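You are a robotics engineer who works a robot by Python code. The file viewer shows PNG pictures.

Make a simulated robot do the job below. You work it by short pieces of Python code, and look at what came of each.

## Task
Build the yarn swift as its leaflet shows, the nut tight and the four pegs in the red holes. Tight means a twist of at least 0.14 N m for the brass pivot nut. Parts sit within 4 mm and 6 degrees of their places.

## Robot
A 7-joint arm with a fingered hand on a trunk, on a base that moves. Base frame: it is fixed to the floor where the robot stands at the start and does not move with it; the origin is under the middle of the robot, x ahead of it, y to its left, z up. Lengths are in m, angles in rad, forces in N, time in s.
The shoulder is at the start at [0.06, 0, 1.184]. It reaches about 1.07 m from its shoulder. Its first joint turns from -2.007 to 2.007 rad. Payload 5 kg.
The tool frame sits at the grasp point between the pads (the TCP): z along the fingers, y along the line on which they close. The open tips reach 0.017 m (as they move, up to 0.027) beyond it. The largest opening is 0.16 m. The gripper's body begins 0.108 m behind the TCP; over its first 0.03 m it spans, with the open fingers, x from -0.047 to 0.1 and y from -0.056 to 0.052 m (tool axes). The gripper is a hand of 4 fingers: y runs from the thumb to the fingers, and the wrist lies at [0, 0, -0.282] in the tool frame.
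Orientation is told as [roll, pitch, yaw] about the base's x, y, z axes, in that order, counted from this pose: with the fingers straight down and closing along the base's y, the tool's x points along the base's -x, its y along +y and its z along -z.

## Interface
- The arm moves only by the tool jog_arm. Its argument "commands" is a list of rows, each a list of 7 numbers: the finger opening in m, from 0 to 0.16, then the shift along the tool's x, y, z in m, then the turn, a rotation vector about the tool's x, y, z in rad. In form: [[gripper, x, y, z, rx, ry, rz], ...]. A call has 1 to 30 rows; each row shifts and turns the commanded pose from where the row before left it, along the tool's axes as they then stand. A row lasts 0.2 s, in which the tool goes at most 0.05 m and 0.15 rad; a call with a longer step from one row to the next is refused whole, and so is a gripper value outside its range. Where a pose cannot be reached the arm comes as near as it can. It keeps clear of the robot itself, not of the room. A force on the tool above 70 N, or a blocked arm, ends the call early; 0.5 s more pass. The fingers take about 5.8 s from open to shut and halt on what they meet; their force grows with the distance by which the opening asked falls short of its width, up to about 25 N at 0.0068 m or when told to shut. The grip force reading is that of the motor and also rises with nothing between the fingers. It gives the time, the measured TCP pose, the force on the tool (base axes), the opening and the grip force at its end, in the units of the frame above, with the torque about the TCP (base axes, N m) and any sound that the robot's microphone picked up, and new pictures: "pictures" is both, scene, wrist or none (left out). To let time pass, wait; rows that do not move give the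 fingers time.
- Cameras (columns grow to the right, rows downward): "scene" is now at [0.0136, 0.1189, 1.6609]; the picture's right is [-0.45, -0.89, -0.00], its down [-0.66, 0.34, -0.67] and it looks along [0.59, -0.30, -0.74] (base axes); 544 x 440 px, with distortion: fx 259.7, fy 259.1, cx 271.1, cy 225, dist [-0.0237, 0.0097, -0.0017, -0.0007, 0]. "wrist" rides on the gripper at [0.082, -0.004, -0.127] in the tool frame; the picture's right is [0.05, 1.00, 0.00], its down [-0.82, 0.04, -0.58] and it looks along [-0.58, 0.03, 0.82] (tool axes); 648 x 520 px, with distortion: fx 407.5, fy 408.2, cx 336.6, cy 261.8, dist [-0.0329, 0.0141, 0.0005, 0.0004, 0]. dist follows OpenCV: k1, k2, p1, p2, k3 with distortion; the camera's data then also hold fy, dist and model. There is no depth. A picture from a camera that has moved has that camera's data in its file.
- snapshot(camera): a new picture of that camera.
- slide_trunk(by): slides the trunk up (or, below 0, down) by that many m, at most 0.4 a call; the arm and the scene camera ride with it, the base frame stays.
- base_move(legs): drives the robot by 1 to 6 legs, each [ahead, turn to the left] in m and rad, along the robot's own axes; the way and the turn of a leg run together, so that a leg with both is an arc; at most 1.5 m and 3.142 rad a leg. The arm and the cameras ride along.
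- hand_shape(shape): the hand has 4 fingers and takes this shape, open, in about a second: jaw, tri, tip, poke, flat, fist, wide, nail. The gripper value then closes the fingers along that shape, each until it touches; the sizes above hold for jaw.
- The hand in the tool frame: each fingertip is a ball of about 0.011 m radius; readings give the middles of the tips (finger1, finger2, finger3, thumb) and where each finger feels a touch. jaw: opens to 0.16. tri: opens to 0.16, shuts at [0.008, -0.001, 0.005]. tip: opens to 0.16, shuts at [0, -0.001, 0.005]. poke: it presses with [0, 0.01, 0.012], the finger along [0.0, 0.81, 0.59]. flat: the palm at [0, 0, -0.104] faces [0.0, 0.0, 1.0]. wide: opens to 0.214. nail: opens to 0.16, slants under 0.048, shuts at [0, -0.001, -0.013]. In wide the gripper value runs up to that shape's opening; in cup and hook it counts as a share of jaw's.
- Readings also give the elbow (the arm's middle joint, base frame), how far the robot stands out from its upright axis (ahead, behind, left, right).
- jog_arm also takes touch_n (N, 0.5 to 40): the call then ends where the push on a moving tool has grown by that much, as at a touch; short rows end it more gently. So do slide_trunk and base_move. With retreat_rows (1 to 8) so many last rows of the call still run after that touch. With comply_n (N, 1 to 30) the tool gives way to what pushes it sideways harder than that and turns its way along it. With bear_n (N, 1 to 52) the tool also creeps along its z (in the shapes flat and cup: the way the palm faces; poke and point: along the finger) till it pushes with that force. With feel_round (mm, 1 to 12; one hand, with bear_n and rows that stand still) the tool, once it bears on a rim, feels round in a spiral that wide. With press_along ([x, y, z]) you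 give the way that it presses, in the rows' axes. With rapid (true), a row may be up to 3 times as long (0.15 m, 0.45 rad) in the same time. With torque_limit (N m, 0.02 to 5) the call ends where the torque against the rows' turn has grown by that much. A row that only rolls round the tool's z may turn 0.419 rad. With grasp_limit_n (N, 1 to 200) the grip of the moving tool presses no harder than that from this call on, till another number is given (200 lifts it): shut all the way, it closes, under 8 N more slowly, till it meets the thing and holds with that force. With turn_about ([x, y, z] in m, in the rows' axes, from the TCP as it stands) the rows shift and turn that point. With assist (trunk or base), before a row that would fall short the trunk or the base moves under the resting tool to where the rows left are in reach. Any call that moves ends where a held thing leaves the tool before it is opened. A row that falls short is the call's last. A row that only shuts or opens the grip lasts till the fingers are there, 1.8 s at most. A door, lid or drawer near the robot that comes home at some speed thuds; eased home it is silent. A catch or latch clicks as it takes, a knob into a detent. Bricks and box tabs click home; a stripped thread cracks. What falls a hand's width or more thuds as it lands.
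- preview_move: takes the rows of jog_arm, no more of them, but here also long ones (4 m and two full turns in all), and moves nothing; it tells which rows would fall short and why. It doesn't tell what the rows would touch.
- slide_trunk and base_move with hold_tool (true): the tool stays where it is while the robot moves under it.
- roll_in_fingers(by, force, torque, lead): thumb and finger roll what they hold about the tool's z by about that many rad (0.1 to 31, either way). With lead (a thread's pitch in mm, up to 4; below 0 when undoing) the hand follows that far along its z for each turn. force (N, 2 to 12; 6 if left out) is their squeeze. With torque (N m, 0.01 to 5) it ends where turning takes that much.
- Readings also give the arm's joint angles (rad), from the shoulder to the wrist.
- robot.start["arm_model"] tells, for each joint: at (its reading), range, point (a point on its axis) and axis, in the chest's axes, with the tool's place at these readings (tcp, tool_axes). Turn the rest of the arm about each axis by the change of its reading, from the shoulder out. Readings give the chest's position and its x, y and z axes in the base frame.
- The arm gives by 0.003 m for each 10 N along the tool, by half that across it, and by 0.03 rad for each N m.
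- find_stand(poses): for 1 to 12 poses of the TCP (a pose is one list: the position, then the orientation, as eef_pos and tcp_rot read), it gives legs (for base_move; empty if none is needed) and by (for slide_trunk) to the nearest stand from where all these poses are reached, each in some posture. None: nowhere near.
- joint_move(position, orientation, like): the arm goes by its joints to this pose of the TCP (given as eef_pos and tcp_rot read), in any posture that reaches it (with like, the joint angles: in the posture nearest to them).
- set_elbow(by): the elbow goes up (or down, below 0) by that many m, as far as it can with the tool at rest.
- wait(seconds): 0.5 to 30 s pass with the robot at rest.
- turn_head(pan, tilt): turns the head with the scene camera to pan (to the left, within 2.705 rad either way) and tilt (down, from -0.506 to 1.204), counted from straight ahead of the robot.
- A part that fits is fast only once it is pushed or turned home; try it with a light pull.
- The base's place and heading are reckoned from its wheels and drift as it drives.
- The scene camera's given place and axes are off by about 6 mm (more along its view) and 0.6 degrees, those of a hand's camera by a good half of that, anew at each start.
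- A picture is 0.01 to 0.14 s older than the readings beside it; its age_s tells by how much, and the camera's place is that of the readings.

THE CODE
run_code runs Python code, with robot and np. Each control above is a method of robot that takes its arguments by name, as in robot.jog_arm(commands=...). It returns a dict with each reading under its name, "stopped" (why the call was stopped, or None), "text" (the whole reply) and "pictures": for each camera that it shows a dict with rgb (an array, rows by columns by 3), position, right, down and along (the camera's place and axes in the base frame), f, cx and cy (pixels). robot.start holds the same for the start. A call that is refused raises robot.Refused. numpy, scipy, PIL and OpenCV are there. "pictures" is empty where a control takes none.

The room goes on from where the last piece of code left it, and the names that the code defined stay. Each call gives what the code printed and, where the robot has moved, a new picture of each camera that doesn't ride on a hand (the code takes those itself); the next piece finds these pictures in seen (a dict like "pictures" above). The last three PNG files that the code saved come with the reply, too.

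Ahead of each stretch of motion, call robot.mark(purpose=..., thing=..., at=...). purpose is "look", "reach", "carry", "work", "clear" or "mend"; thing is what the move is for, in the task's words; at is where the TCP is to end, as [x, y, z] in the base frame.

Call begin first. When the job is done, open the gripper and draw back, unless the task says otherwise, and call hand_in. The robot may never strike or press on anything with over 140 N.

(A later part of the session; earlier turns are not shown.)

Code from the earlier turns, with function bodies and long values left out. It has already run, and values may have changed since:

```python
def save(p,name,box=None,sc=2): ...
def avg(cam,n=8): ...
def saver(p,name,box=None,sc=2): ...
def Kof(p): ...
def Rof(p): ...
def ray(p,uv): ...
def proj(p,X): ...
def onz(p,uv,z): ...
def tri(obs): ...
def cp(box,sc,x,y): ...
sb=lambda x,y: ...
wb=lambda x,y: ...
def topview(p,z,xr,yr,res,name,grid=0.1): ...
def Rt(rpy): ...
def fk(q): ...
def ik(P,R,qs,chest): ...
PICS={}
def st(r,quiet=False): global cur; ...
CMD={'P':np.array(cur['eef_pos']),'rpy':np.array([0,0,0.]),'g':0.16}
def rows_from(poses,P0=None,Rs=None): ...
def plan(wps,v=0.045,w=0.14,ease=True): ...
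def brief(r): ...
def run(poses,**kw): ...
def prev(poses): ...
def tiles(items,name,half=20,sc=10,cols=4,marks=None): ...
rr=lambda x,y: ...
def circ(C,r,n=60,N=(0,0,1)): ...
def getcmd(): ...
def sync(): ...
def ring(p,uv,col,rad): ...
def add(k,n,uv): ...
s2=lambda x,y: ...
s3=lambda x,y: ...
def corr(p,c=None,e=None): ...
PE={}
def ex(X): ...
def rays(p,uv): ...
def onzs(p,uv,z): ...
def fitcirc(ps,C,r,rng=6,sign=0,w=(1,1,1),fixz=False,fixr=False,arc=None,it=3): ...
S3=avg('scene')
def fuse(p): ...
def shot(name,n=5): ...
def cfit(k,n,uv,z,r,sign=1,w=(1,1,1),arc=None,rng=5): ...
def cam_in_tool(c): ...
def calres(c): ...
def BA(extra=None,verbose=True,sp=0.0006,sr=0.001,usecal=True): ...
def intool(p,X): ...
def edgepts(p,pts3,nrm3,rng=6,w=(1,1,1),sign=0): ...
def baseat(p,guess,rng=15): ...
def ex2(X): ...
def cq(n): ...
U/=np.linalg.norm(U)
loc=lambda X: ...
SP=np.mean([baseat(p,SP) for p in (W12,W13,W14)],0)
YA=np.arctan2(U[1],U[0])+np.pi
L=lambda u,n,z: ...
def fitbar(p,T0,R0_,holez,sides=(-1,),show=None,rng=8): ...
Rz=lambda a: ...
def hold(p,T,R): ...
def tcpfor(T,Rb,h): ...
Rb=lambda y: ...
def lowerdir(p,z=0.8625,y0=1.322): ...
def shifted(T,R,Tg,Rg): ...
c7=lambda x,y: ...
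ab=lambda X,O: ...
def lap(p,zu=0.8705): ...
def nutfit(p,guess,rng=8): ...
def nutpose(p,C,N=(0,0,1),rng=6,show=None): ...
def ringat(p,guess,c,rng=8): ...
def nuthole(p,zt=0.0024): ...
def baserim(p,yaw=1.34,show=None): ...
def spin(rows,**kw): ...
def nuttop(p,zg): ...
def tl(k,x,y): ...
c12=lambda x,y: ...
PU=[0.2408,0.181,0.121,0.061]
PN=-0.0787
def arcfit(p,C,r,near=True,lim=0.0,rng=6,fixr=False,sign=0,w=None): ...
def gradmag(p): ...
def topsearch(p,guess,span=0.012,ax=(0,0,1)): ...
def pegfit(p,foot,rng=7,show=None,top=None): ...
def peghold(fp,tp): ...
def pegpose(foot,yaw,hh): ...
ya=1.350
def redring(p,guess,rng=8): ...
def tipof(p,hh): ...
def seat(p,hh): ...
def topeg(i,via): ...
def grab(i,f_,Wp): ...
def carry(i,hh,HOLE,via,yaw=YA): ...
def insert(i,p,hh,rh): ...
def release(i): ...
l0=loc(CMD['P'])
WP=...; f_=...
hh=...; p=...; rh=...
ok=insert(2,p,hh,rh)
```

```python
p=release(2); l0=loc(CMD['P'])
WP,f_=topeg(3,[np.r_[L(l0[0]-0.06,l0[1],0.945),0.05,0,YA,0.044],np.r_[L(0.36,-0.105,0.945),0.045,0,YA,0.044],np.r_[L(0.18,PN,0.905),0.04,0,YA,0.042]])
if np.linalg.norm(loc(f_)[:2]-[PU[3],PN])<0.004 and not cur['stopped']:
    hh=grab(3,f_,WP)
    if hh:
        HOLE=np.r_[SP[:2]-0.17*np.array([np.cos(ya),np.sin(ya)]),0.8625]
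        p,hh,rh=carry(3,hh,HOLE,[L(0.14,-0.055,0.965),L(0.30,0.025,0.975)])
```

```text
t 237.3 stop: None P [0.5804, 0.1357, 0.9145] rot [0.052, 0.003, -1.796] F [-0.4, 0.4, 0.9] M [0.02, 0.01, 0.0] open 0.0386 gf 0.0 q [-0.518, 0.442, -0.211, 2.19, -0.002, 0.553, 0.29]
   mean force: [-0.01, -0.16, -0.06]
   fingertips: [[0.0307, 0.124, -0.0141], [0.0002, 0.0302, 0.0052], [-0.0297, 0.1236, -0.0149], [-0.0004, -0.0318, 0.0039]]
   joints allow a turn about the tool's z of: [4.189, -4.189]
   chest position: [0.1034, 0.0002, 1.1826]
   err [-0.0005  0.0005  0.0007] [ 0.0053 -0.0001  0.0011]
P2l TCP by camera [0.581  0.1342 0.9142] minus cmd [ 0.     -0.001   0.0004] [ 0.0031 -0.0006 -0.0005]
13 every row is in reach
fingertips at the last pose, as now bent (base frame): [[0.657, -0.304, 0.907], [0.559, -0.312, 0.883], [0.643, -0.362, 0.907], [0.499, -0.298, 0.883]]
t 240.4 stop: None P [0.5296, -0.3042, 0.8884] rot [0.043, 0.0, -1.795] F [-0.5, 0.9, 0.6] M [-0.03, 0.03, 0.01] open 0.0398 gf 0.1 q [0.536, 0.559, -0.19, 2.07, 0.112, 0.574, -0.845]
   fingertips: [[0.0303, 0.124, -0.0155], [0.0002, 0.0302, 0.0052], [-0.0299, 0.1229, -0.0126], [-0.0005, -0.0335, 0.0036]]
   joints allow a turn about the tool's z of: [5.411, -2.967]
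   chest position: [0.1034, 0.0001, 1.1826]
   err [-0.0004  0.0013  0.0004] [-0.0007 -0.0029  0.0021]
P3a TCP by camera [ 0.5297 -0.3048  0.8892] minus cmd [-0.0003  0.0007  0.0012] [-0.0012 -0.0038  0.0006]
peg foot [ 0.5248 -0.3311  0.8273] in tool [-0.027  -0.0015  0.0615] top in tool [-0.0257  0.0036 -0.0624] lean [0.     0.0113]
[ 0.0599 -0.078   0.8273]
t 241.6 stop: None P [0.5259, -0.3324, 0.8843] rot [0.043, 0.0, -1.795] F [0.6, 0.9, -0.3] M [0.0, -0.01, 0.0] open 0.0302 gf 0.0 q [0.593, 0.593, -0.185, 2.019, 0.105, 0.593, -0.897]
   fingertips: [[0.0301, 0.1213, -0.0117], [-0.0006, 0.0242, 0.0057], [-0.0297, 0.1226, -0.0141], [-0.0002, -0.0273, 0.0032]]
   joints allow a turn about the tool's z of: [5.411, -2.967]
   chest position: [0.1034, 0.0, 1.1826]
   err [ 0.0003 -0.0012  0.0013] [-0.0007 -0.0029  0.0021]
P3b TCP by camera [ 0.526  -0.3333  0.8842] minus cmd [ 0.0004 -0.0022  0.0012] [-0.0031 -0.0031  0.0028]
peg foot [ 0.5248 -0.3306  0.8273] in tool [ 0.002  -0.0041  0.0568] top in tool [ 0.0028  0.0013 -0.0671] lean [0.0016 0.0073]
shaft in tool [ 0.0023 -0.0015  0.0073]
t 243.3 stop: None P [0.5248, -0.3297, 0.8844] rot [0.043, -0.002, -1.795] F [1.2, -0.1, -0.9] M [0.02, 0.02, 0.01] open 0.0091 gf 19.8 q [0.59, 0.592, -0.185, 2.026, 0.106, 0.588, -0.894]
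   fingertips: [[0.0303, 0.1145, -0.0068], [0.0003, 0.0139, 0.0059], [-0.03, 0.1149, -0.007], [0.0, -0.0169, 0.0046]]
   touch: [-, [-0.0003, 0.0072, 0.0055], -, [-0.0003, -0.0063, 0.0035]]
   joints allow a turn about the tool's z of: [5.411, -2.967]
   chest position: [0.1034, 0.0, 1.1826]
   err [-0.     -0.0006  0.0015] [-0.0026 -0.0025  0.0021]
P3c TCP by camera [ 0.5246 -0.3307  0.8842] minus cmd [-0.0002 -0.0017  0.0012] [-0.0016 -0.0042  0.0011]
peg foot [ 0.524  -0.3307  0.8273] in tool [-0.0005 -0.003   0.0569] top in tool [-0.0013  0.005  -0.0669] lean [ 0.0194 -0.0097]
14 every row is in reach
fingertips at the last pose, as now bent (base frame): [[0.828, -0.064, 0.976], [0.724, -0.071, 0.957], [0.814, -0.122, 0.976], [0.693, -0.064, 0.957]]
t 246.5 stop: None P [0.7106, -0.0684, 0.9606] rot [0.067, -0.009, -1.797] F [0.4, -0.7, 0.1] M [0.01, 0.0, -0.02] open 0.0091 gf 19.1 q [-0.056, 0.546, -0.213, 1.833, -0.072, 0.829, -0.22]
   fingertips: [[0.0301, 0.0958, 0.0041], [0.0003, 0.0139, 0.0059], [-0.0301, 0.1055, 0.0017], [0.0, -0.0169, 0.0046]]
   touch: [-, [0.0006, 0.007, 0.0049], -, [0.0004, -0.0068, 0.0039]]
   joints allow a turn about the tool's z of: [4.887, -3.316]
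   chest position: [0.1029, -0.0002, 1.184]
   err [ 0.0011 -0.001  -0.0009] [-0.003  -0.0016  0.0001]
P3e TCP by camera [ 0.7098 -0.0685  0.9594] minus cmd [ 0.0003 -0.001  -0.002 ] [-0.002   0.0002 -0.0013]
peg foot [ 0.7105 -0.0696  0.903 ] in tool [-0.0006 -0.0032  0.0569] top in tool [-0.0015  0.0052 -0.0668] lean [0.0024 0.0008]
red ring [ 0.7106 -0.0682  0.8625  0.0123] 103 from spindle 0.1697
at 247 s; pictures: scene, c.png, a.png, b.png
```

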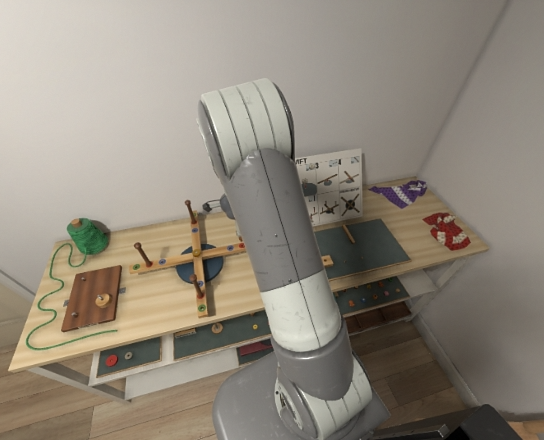

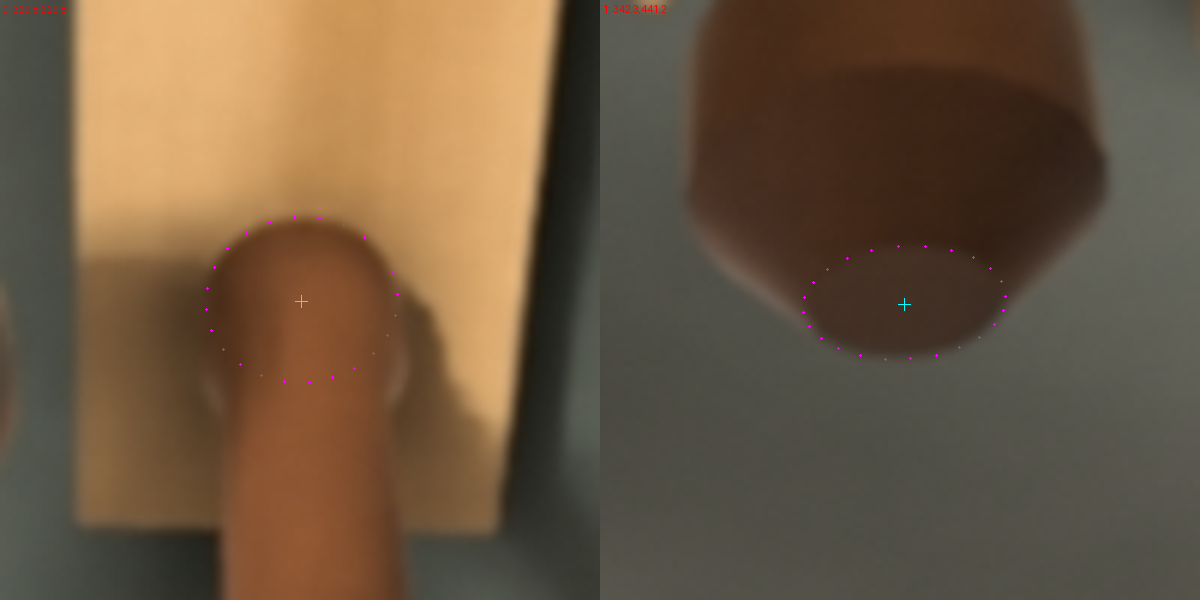

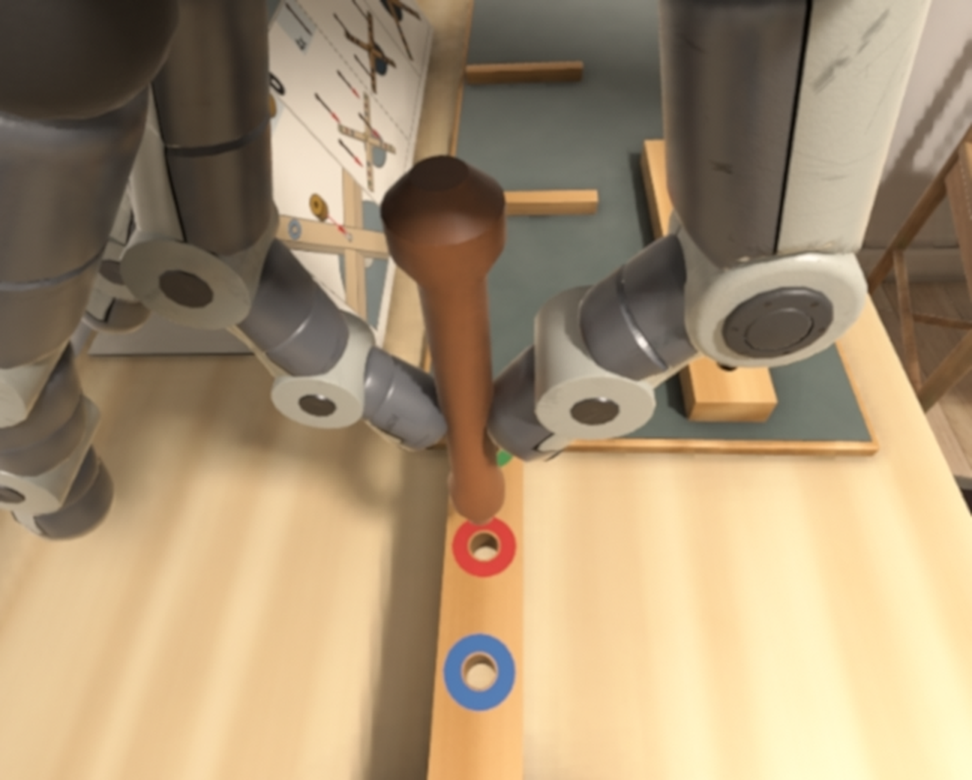

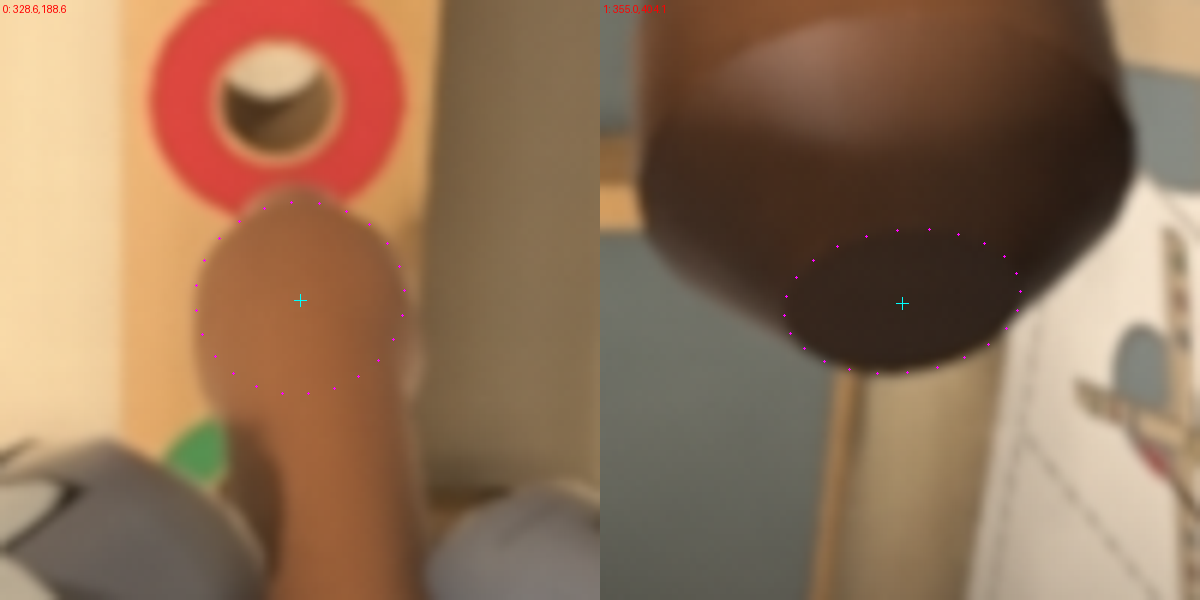

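```python
ok=insert(3,p,hh,rh); print(ok)
```

```text
t 247.8 stop: None P [0.7105, -0.0678, 0.9407] rot [0.067, -0.007, -1.795] F [-0.2, -0.5, -0.1] M [-0.03, 0.0, -0.03] open 0.0091 gf 19.3 q [-0.047, 0.578, -0.202, 1.841, -0.047, 0.78, -0.216]
   fingertips: [[0.0301, 0.0958, 0.0041], [0.0003, 0.0139, 0.0059], [-0.0301, 0.1055, 0.0017], [0.0, -0.0169, 0.0046]]
   touch: [-, [-0.001, 0.0072, 0.0049], -, [0.0002, -0.0068, 0.004]]
   joints allow a turn about the tool's z of: [4.712, -3.491]
   chest position: [0.1027, -0.0003, 1.184]
   err [ 0.0005 -0.0012  0.0005] [-0.0011 -0.002   0.0021]
P3f TCP by camera [ 0.7088 -0.0684  0.9399] minus cmd [-0.0012 -0.0019 -0.0003] [-0.001  -0.0008  0.0007]
red ring [ 0.7097 -0.0684  0.8625  0.0123] 83 from spindle 0.1701
[-0.0003  0.0007 -0.0058]
t 249.9 stop: stopped in row 8: the force on the tool changed by as much as was asked; the commanded pose now lies on the row's line, as far along as the tool got P [0.7108, -0.0664, 0.9239] rot [0.066, -0.007, -1.796] F [-0.4, 0.6, 2.7] M [-0.01, -0.03, -0.02] open 0.0097 gf 20.4 q [-0.044, 0.609, -0.194, 1.845, -0.03, 0.74, -0.208]
   fingertips: [[0.0301, 0.0958, 0.0041], [0.0003, 0.0139, 0.0059], [-0.0301, 0.1055, 0.0017], [0.0003, -0.016, 0.003]]
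   touch: [-, [0.0, 0.0069, 0.0046], -, [0.0004, -0.0063, 0.004]]
   joints allow a turn about the tool's z of: [4.538, -3.491]
   chest position: [0.1027, -0.0003, 1.184]
   stopped in row 8: the force on the tool changed by as much as was asked; the commanded pose now lies on the row's line, as far along as the tool got
   err [ 0.001  -0.0004  0.0075] [-0.0008 -0.0011  0.0011]
P3g TCP by camera [ 0.7102 -0.0662  0.9233] minus cmd [ 0.0007 -0.0001  0.0006] [-0.0012 -0.0011 -0.0007]
red ring [ 0.7109 -0.0632  0.8666  0.0115] 69 from spindle 0.1647
foot [ 0.7115 -0.066   0.8666] in tool [ 0.0009 -0.0029  0.0569] gap mm 5.9
False
at 250 s; pictures: scene, b.png, a.png
```

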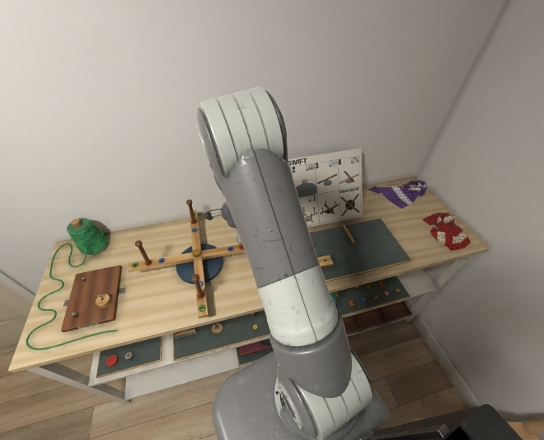

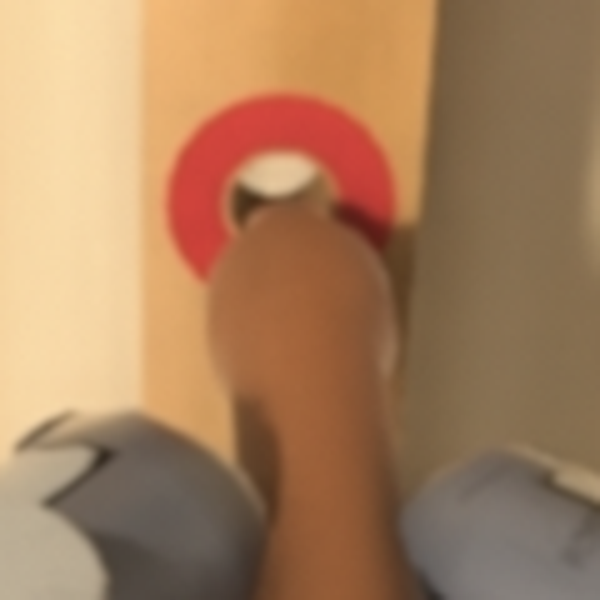

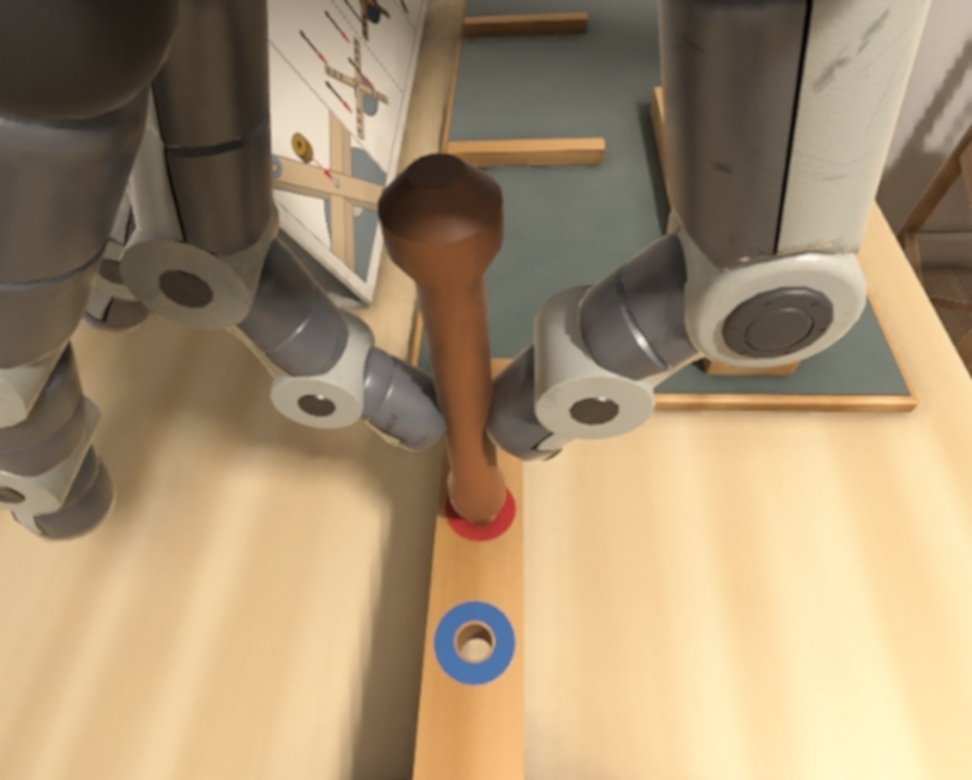

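```python
r_=redring(PICS['P3g'],np.r_[HOLE[:2],0.852]); print(r_-tipof(PICS['P3g'],hh))
robot.mark(purpose='mend',thing='peg',at=[float(HOLE[0]),float(HOLE[1]),0.917])
P=CMD['P'].copy(); e=CMD['rpy'].copy()
run([np.r_[P-s_*U+[0,0,dz],e,0.004] for s_,dz in ((0,0.003),(0,0.009),(0.0005,0.014),(0.0012,0.016))]); p=shot('P3h')
f_,t_=pegfit(p,p['P']+p['R']@hh[0],show='b.png',rng=5); hh2=peghold(intool(p,f_),intool(p,t_)); rh=redring(p,HOLE); print(rh-tipof(p,hh),rh-tipof(p,hh2))
```

```text
red ring [ 0.7104 -0.0698  0.852   0.0124] 69 from spindle 0.1713
[-0.0004 -0.0025  0.0004]
t 251.0 stop: None P [0.7096, -0.0671, 0.9387] rot [0.066, -0.007, -1.796] F [0.1, 0.0, 0.1] M [-0.02, -0.02, 0.04] open 0.0095 gf 20.4 q [-0.047, 0.579, -0.201, 1.843, -0.045, 0.775, -0.213]
   fingertips: [[0.0301, 0.0958, 0.0041], [0.0003, 0.0139, 0.0059], [-0.0294, 0.1049, 0.0003], [0.0003, -0.016, 0.003]]
   touch: [-, [0.0003, 0.0071, 0.0054], -, [-0.0005, -0.0074, 0.004]]
   joints allow a turn about the tool's z of: [4.712, -3.491]
   chest position: [0.1028, -0.0002, 1.184]
   err [ 0.0003  0.0002 -0.    ] [-0.0008 -0.0013  0.0007]
P3h TCP by camera [ 0.7099 -0.067   0.9383] minus cmd [ 0.0006  0.0002 -0.0004] [-0.0018 -0.0025 -0.    ]
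peg foot [ 0.7101 -0.0666  0.8815] in tool [ 0.001  -0.0035  0.0569] top in tool [-0.0016  0.006  -0.0668] lean [ 0.0073 -0.0153]
red ring [ 0.7097 -0.0683  0.8625  0.0124] 80 from spindle 0.1699
[-0.0004 -0.0002 -0.004 ] [-0.0003 -0.0019 -0.004 ]
at 251 s; pictures: scene, b.png
```

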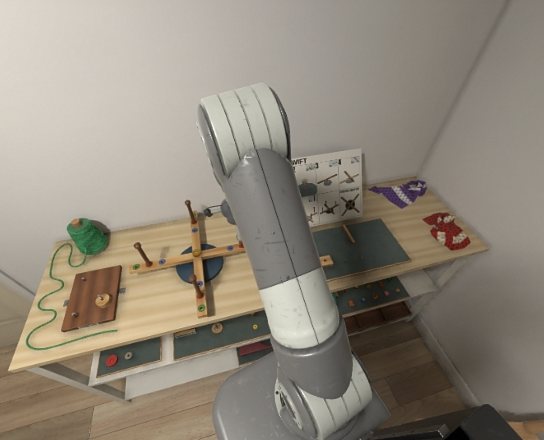

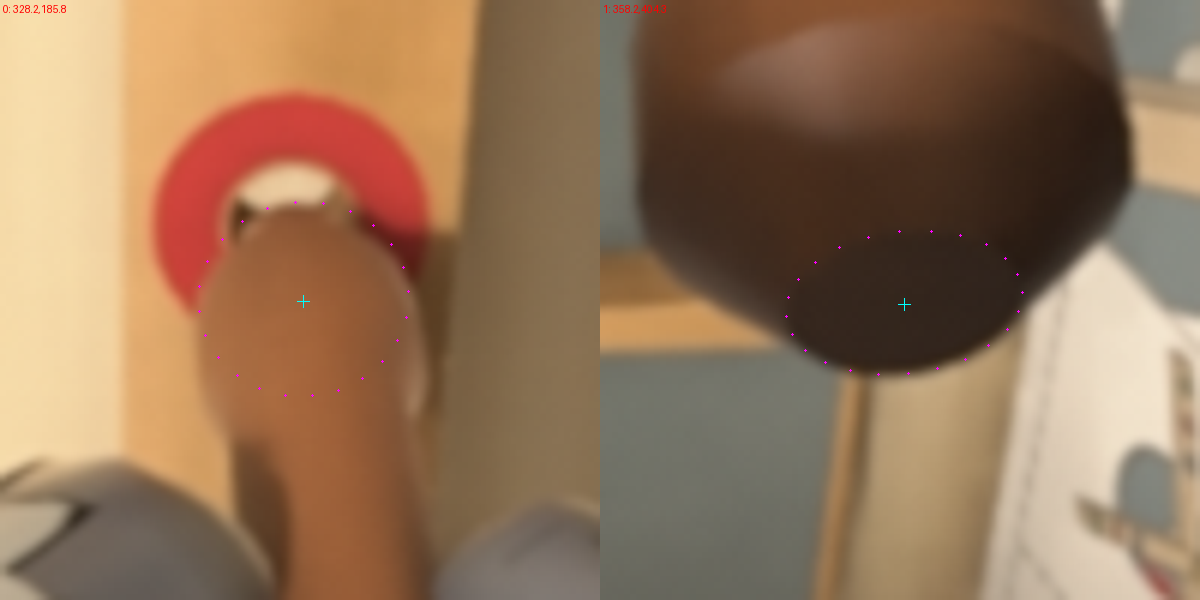

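```python
hh=peghold(np.array([-0.0006,-0.0034,0.0569]),intool(p,t_))
P=CMD['P']+[-0.0004,-0.001,-0.003]
run([np.r_[P,e,0.004]]); p=shot('P3i',3); rh=redring(p,rh); d=rh-tipof(p,hh); print(d); save(p,'b.png',(270,130,390,250),5)
if np.linalg.norm(d[:2])<0.0012:
    P=CMD['P']+np.r_[0.6*d[:2],0]-0.0003*U; D=-d[2]+0.018
    r=run([np.r_[P-[0,0,dz],e,0.004] for dz in np.linspace(0.001,D,8)],touch_n=3.5); p=shot('P3j',3); gap=seat(p,hh); saver(p,'a.png',None,1.5)
```

```text
t 251.6 stop: None P [0.7111, -0.0687, 0.9364] rot [0.067, -0.007, -1.797] F [-0.7, 0.8, -0.3] M [0.0, 0.05, 0.03] open 0.0095 gf 20.4 q [-0.044, 0.586, -0.199, 1.841, -0.044, 0.771, -0.216]
   fingertips: [[0.0301, 0.0958, 0.0041], [0.0003, 0.0139, 0.0059], [-0.0294, 0.1049, 0.0003], [0.0003, -0.016, 0.003]]
   touch: [-, [0.0007, 0.0072, 0.0048], -, [-0.0002, -0.0071, 0.0038]]
   joints allow a turn about the tool's z of: [4.712, -3.491]
   chest position: [0.103, -0.0002, 1.184]
   err [ 0.0022 -0.0004  0.0007] [-0.001  -0.0023 -0.0003]
P3i TCP by camera [ 0.7104 -0.0682  0.9355] minus cmd [ 0.0015  0.0001 -0.0002] [-0.0019 -0.0001 -0.0001]
red ring [ 0.7105 -0.0676  0.8625  0.0123] 80 from spindle 0.1691
[-0.0002  0.0019 -0.0015]
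at 252 s; pictures: scene, b.png
```

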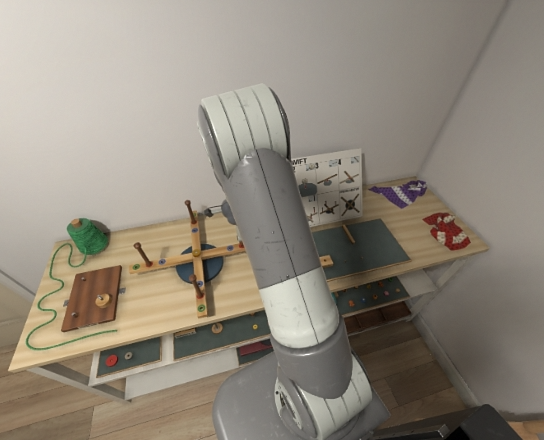

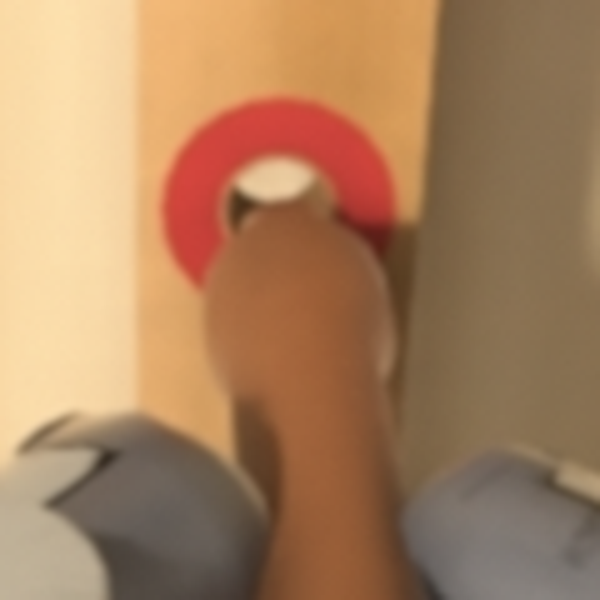

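```python
P=CMD['P']+[0,0.0011,-0.0008]
run([np.r_[P,e,0.004]]); p=shot('P3k',3); rh=redring(p,rh); d=rh-tipof(p,hh); print(d); save(p,'b.png',(270,130,390,250),5)
if np.linalg.norm(d[:2]-0.0004*U[:2])<0.001:
    P=CMD['P']+np.r_[0.5*(d-0.0004*U)[:2],0]; D=-d[2]+0.018
    r=run([np.r_[P-[0,0,dz],e,0.004] for dz in np.linspace(0.001,D,8)],touch_n=3.5); p=shot('P3m',3); gap=seat(p,hh); saver(p,'a.png',None,1.5)
```

```text
t 252.1 stop: None P [0.7091, -0.066, 0.9355] rot [0.067, -0.007, -1.797] F [-0.3, 0.5, -1.0] M [-0.02, 0.0, -0.02] open 0.0095 gf 20.0 q [-0.045, 0.586, -0.199, 1.845, -0.042, 0.766, -0.213]
   fingertips: [[0.0301, 0.0958, 0.0041], [0.0003, 0.0139, 0.0059], [-0.0294, 0.1049, 0.0003], [0.0003, -0.016, 0.003]]
   touch: [-, [0.0002, 0.0073, 0.0051], -, [-0.0007, -0.0067, 0.004]]
   joints allow a turn about the tool's z of: [4.712, -3.491]
   chest position: [0.1028, -0.0002, 1.184]
   err [0.0002 0.0012 0.0006] [-0.001  -0.0023 -0.0003]
P3k TCP by camera [ 0.7099 -0.0669  0.9345] minus cmd [ 0.001   0.0003 -0.0004] [ 0.0005 -0.0006  0.0005]
red ring [ 0.7098 -0.0662  0.8625  0.0123] 80 from spindle 0.1678
[ 0.0004  0.0012 -0.0005]
t 254.2 stop: None P [0.7076, -0.0681, 0.9165] rot [0.068, -0.007, -1.795] F [0.8, -0.6, 1.0] M [-0.01, -0.02, 0.01] open 0.0095 gf 19.6 q [-0.038, 0.618, -0.188, 1.854, -0.021, 0.717, -0.206]
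   fingertips: [[0.0301, 0.0958, 0.0041], [0.0003, 0.0139, 0.0059], [-0.0294, 0.1049, 0.0003], [0.0003, -0.016, 0.003]]
   touch: [-, [-0.0004, 0.0076, 0.0041], -, [0.0007, -0.0073, 0.004]]
   joints allow a turn about the tool's z of: [4.538, -3.491]
   chest position: [0.1027, -0.0003, 1.184]
   err [-0.0014 -0.0014  0.0001] [-0.0013 -0.0033  0.0017]
P3m TCP by camera [ 0.7097 -0.0678  0.9147] minus cmd [ 0.0006 -0.0011 -0.0017] [-0.0026 -0.002   0.0007]
red ring [ 0.7091 -0.0699  0.8586  0.0125] 66 from spindle 0.1716
foot [ 0.7088 -0.0691  0.8586] in tool [-0.0007 -0.0034  0.0569] gap mm -1.5
at 254 s; pictures: scene, b.png, a.png
```

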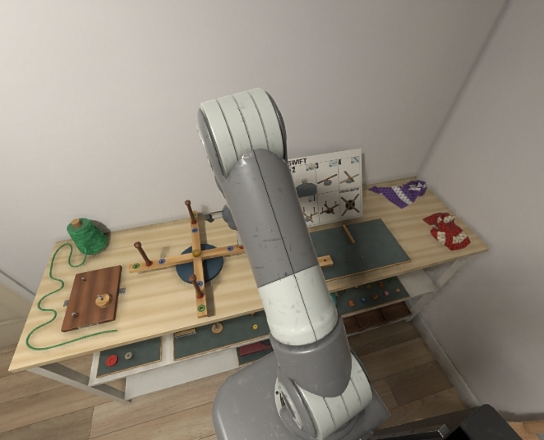

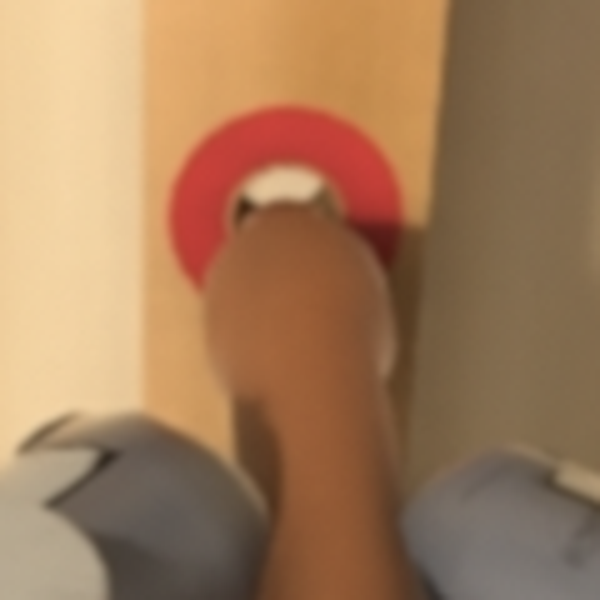

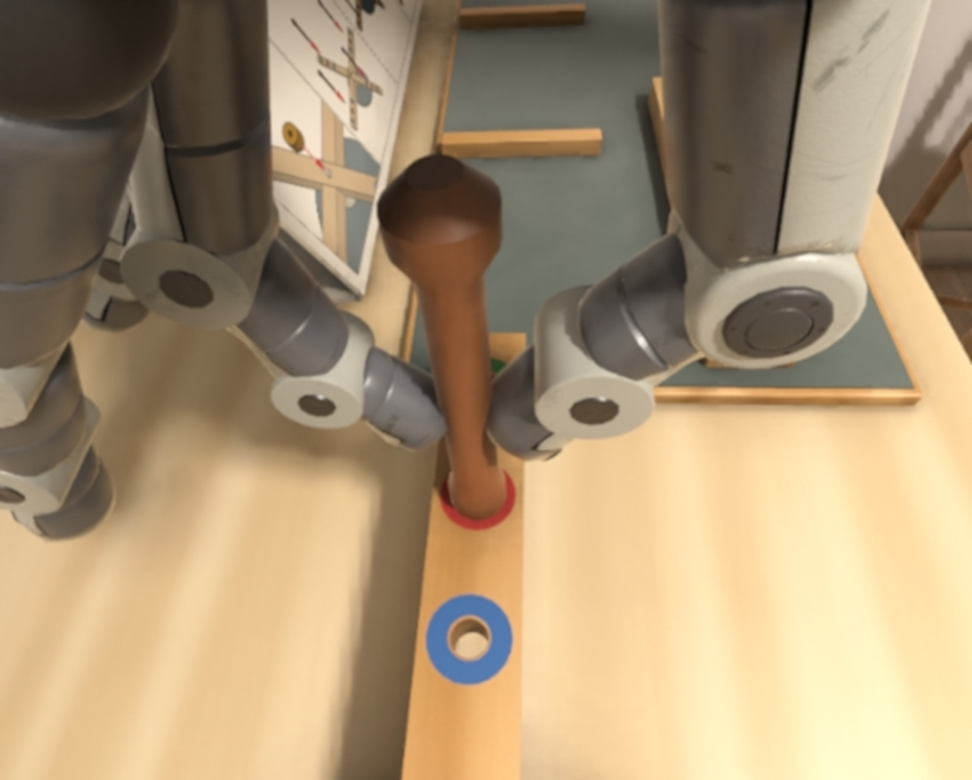

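```python
E_=L(0.08,-0.12,1.08); robot.mark(purpose='clear',thing='peg',at=[float(v) for v in E_])
run([np.r_[CMD['P'],CMD['rpy'],0.04]]); p=shot('P3l',3); l0=loc(CMD['P'])
ps=plan([np.r_[L(l0[0]-0.05,l0[1],0.975),0.055,0,YA,0.05],np.r_[L(0.22,-0.02,1.05),0.025,0,YA,0.065],np.r_[E_,0,0,YA,0.09]],v=0.042); prev(ps); run(ps)
S5=avg('scene',10); q=corr(S5,None,PE['S2'])
H=[np.r_[SP[:2]+0.17*np.array([np.cos(ya+k*np.pi/2),np.sin(ya+k*np.pi/2)]),0.8625] for k in range(4)]
tiles([(q,proj(q,np.r_[SP[:2],0.87])[0],proj(q,H+[h_+[0,0,0.114] for h_ in H]+[np.r_[SP[:2],0.8785]]))],'a.png',75,7)
tiles([(PICS['P%dl'%i],(330,192)) for i in range(4)],'b.png',36,5)
D_=np.abs(np.asarray(S5['rgb'],int)-np.asarray(S3['rgb'],int)).astype(np.uint8); save(np.clip(D_.astype(int)*3,0,255),'c.png',(0,130,544,400),2.5)
```

```text
t 255.9 stop: None P [0.7077, -0.068, 0.9163] rot [0.067, -0.008, -1.795] F [0.4, -0.4, 0.5] M [0.0, -0.01, -0.02] open 0.041 gf 0.1 q [-0.038, 0.618, -0.188, 1.854, -0.021, 0.717, -0.206]
   mean force: [0.05, -0.18, 0.19]
   fingertips: [[0.0299, 0.1212, -0.0119], [0.0006, 0.0311, 0.0064], [-0.0297, 0.1253, -0.0149], [0.0008, -0.0321, 0.0037]]
   joints allow a turn about the tool's z of: [4.538, -3.491]
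   chest position: [0.1028, -0.0003, 1.184]
   err [-0.0013 -0.0013 -0.0001] [-0.002  -0.0021  0.0017]
P3l TCP by camera [ 0.7098 -0.0677  0.9144] minus cmd [ 0.0008 -0.001  -0.002 ] [-0.0025 -0.0016  0.0008]
12 every row is in reach
fingertips at the last pose, as now bent (base frame): [[0.613, -0.3, 1.092], [0.519, -0.309, 1.074], [0.603, -0.359, 1.095], [0.457, -0.295, 1.076]]
t 258.8 stop: None P [0.4898, -0.3017, 1.0798] rot [0.007, 0.001, -1.796] F [0.1, 0.7, 0.5] M [0.0, 0.01, -0.01] open 0.0887 gf 0.1 q [0.393, 0.173, -0.384, 2.033, -0.215, 1.107, -0.897]
   fingertips: [[0.0297, 0.1234, -0.0149], [0.0, 0.0549, 0.0059], [-0.0297, 0.1253, -0.0149], [0.0003, -0.0573, 0.0045]]
   joints allow a turn about the tool's z of: [5.934, -2.094]
   chest position: [0.1029, -0.0004, 1.184]
   err [ 0.0014  0.0004 -0.0002] [-0.0006 -0.007   0.0011]
at 259 s; pictures: scene, a.png, b.png, c.png
```

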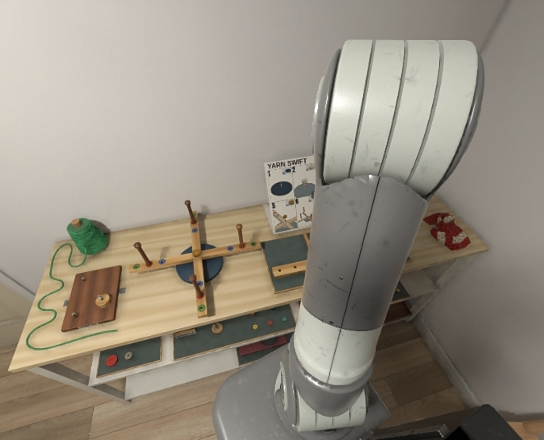

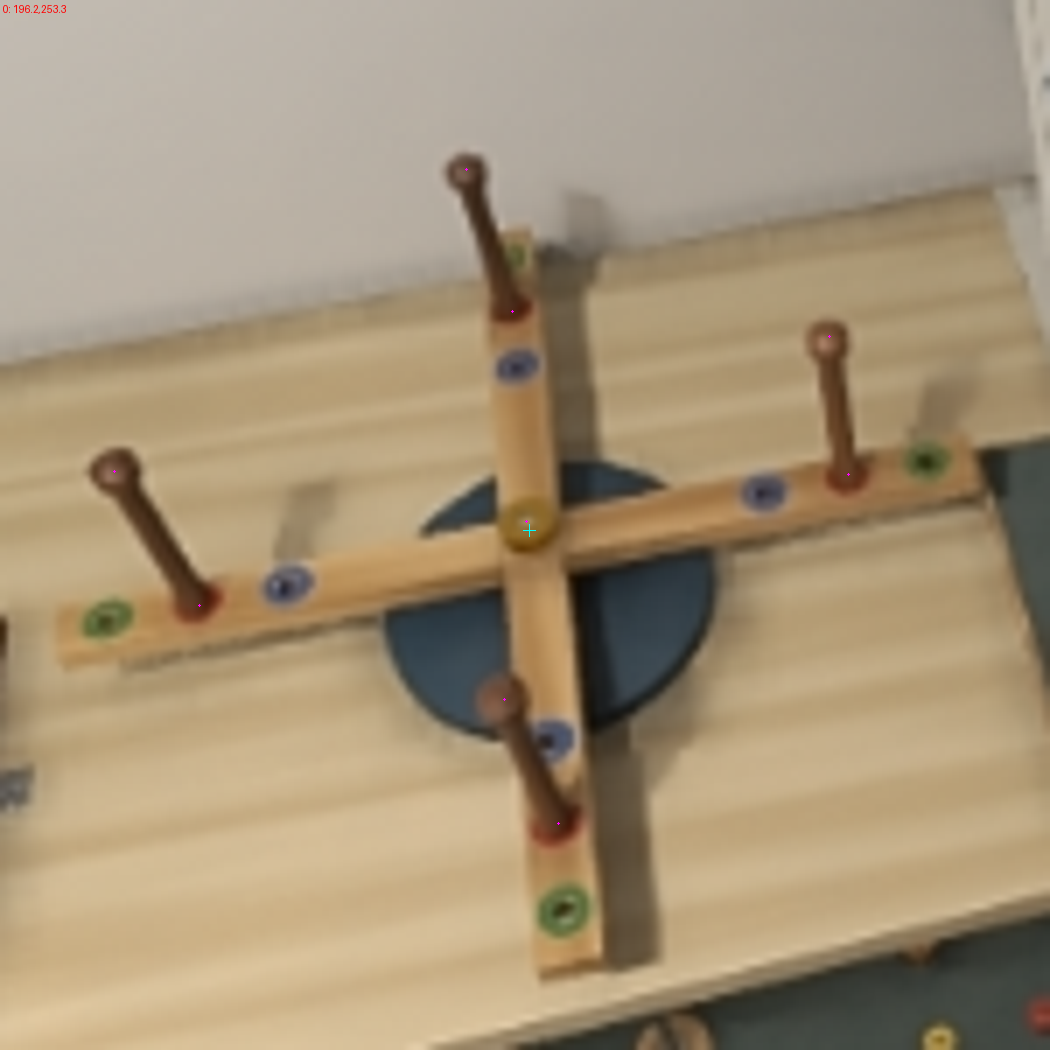

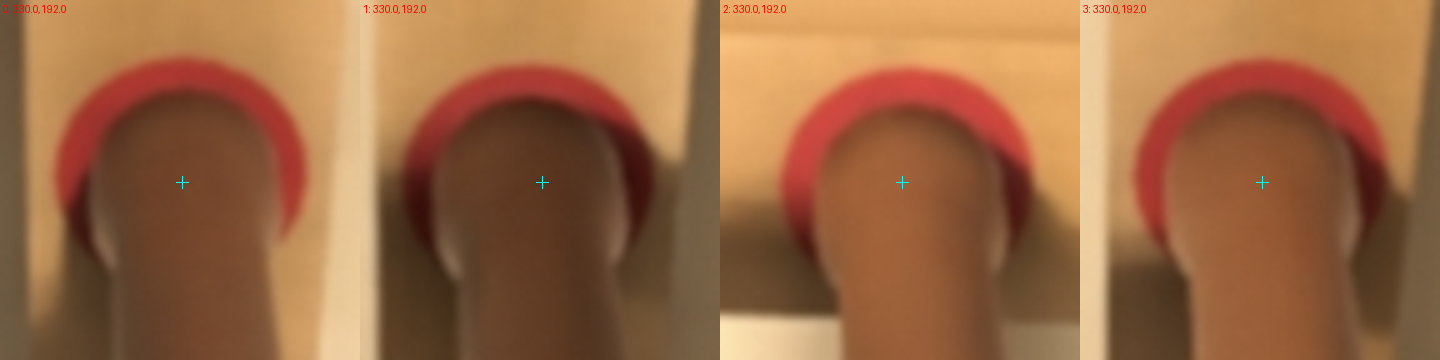

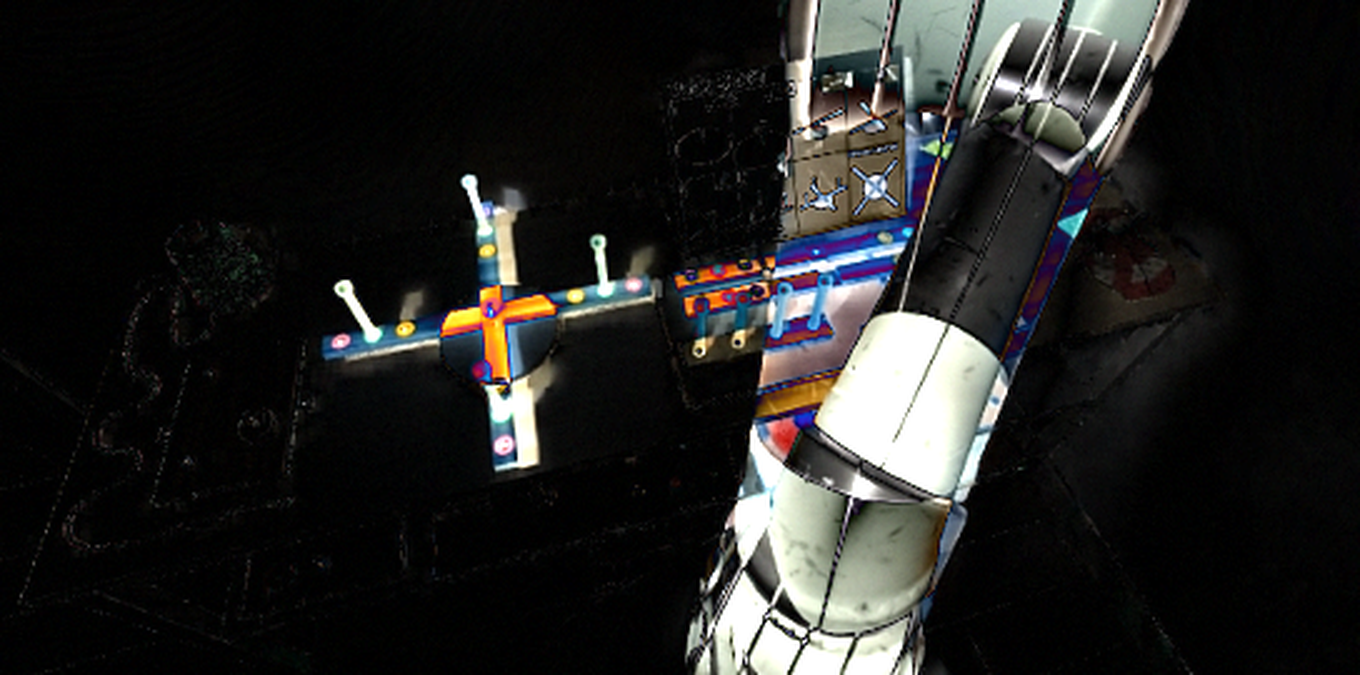

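Request:
hand_in()

```text
Handed in.
```

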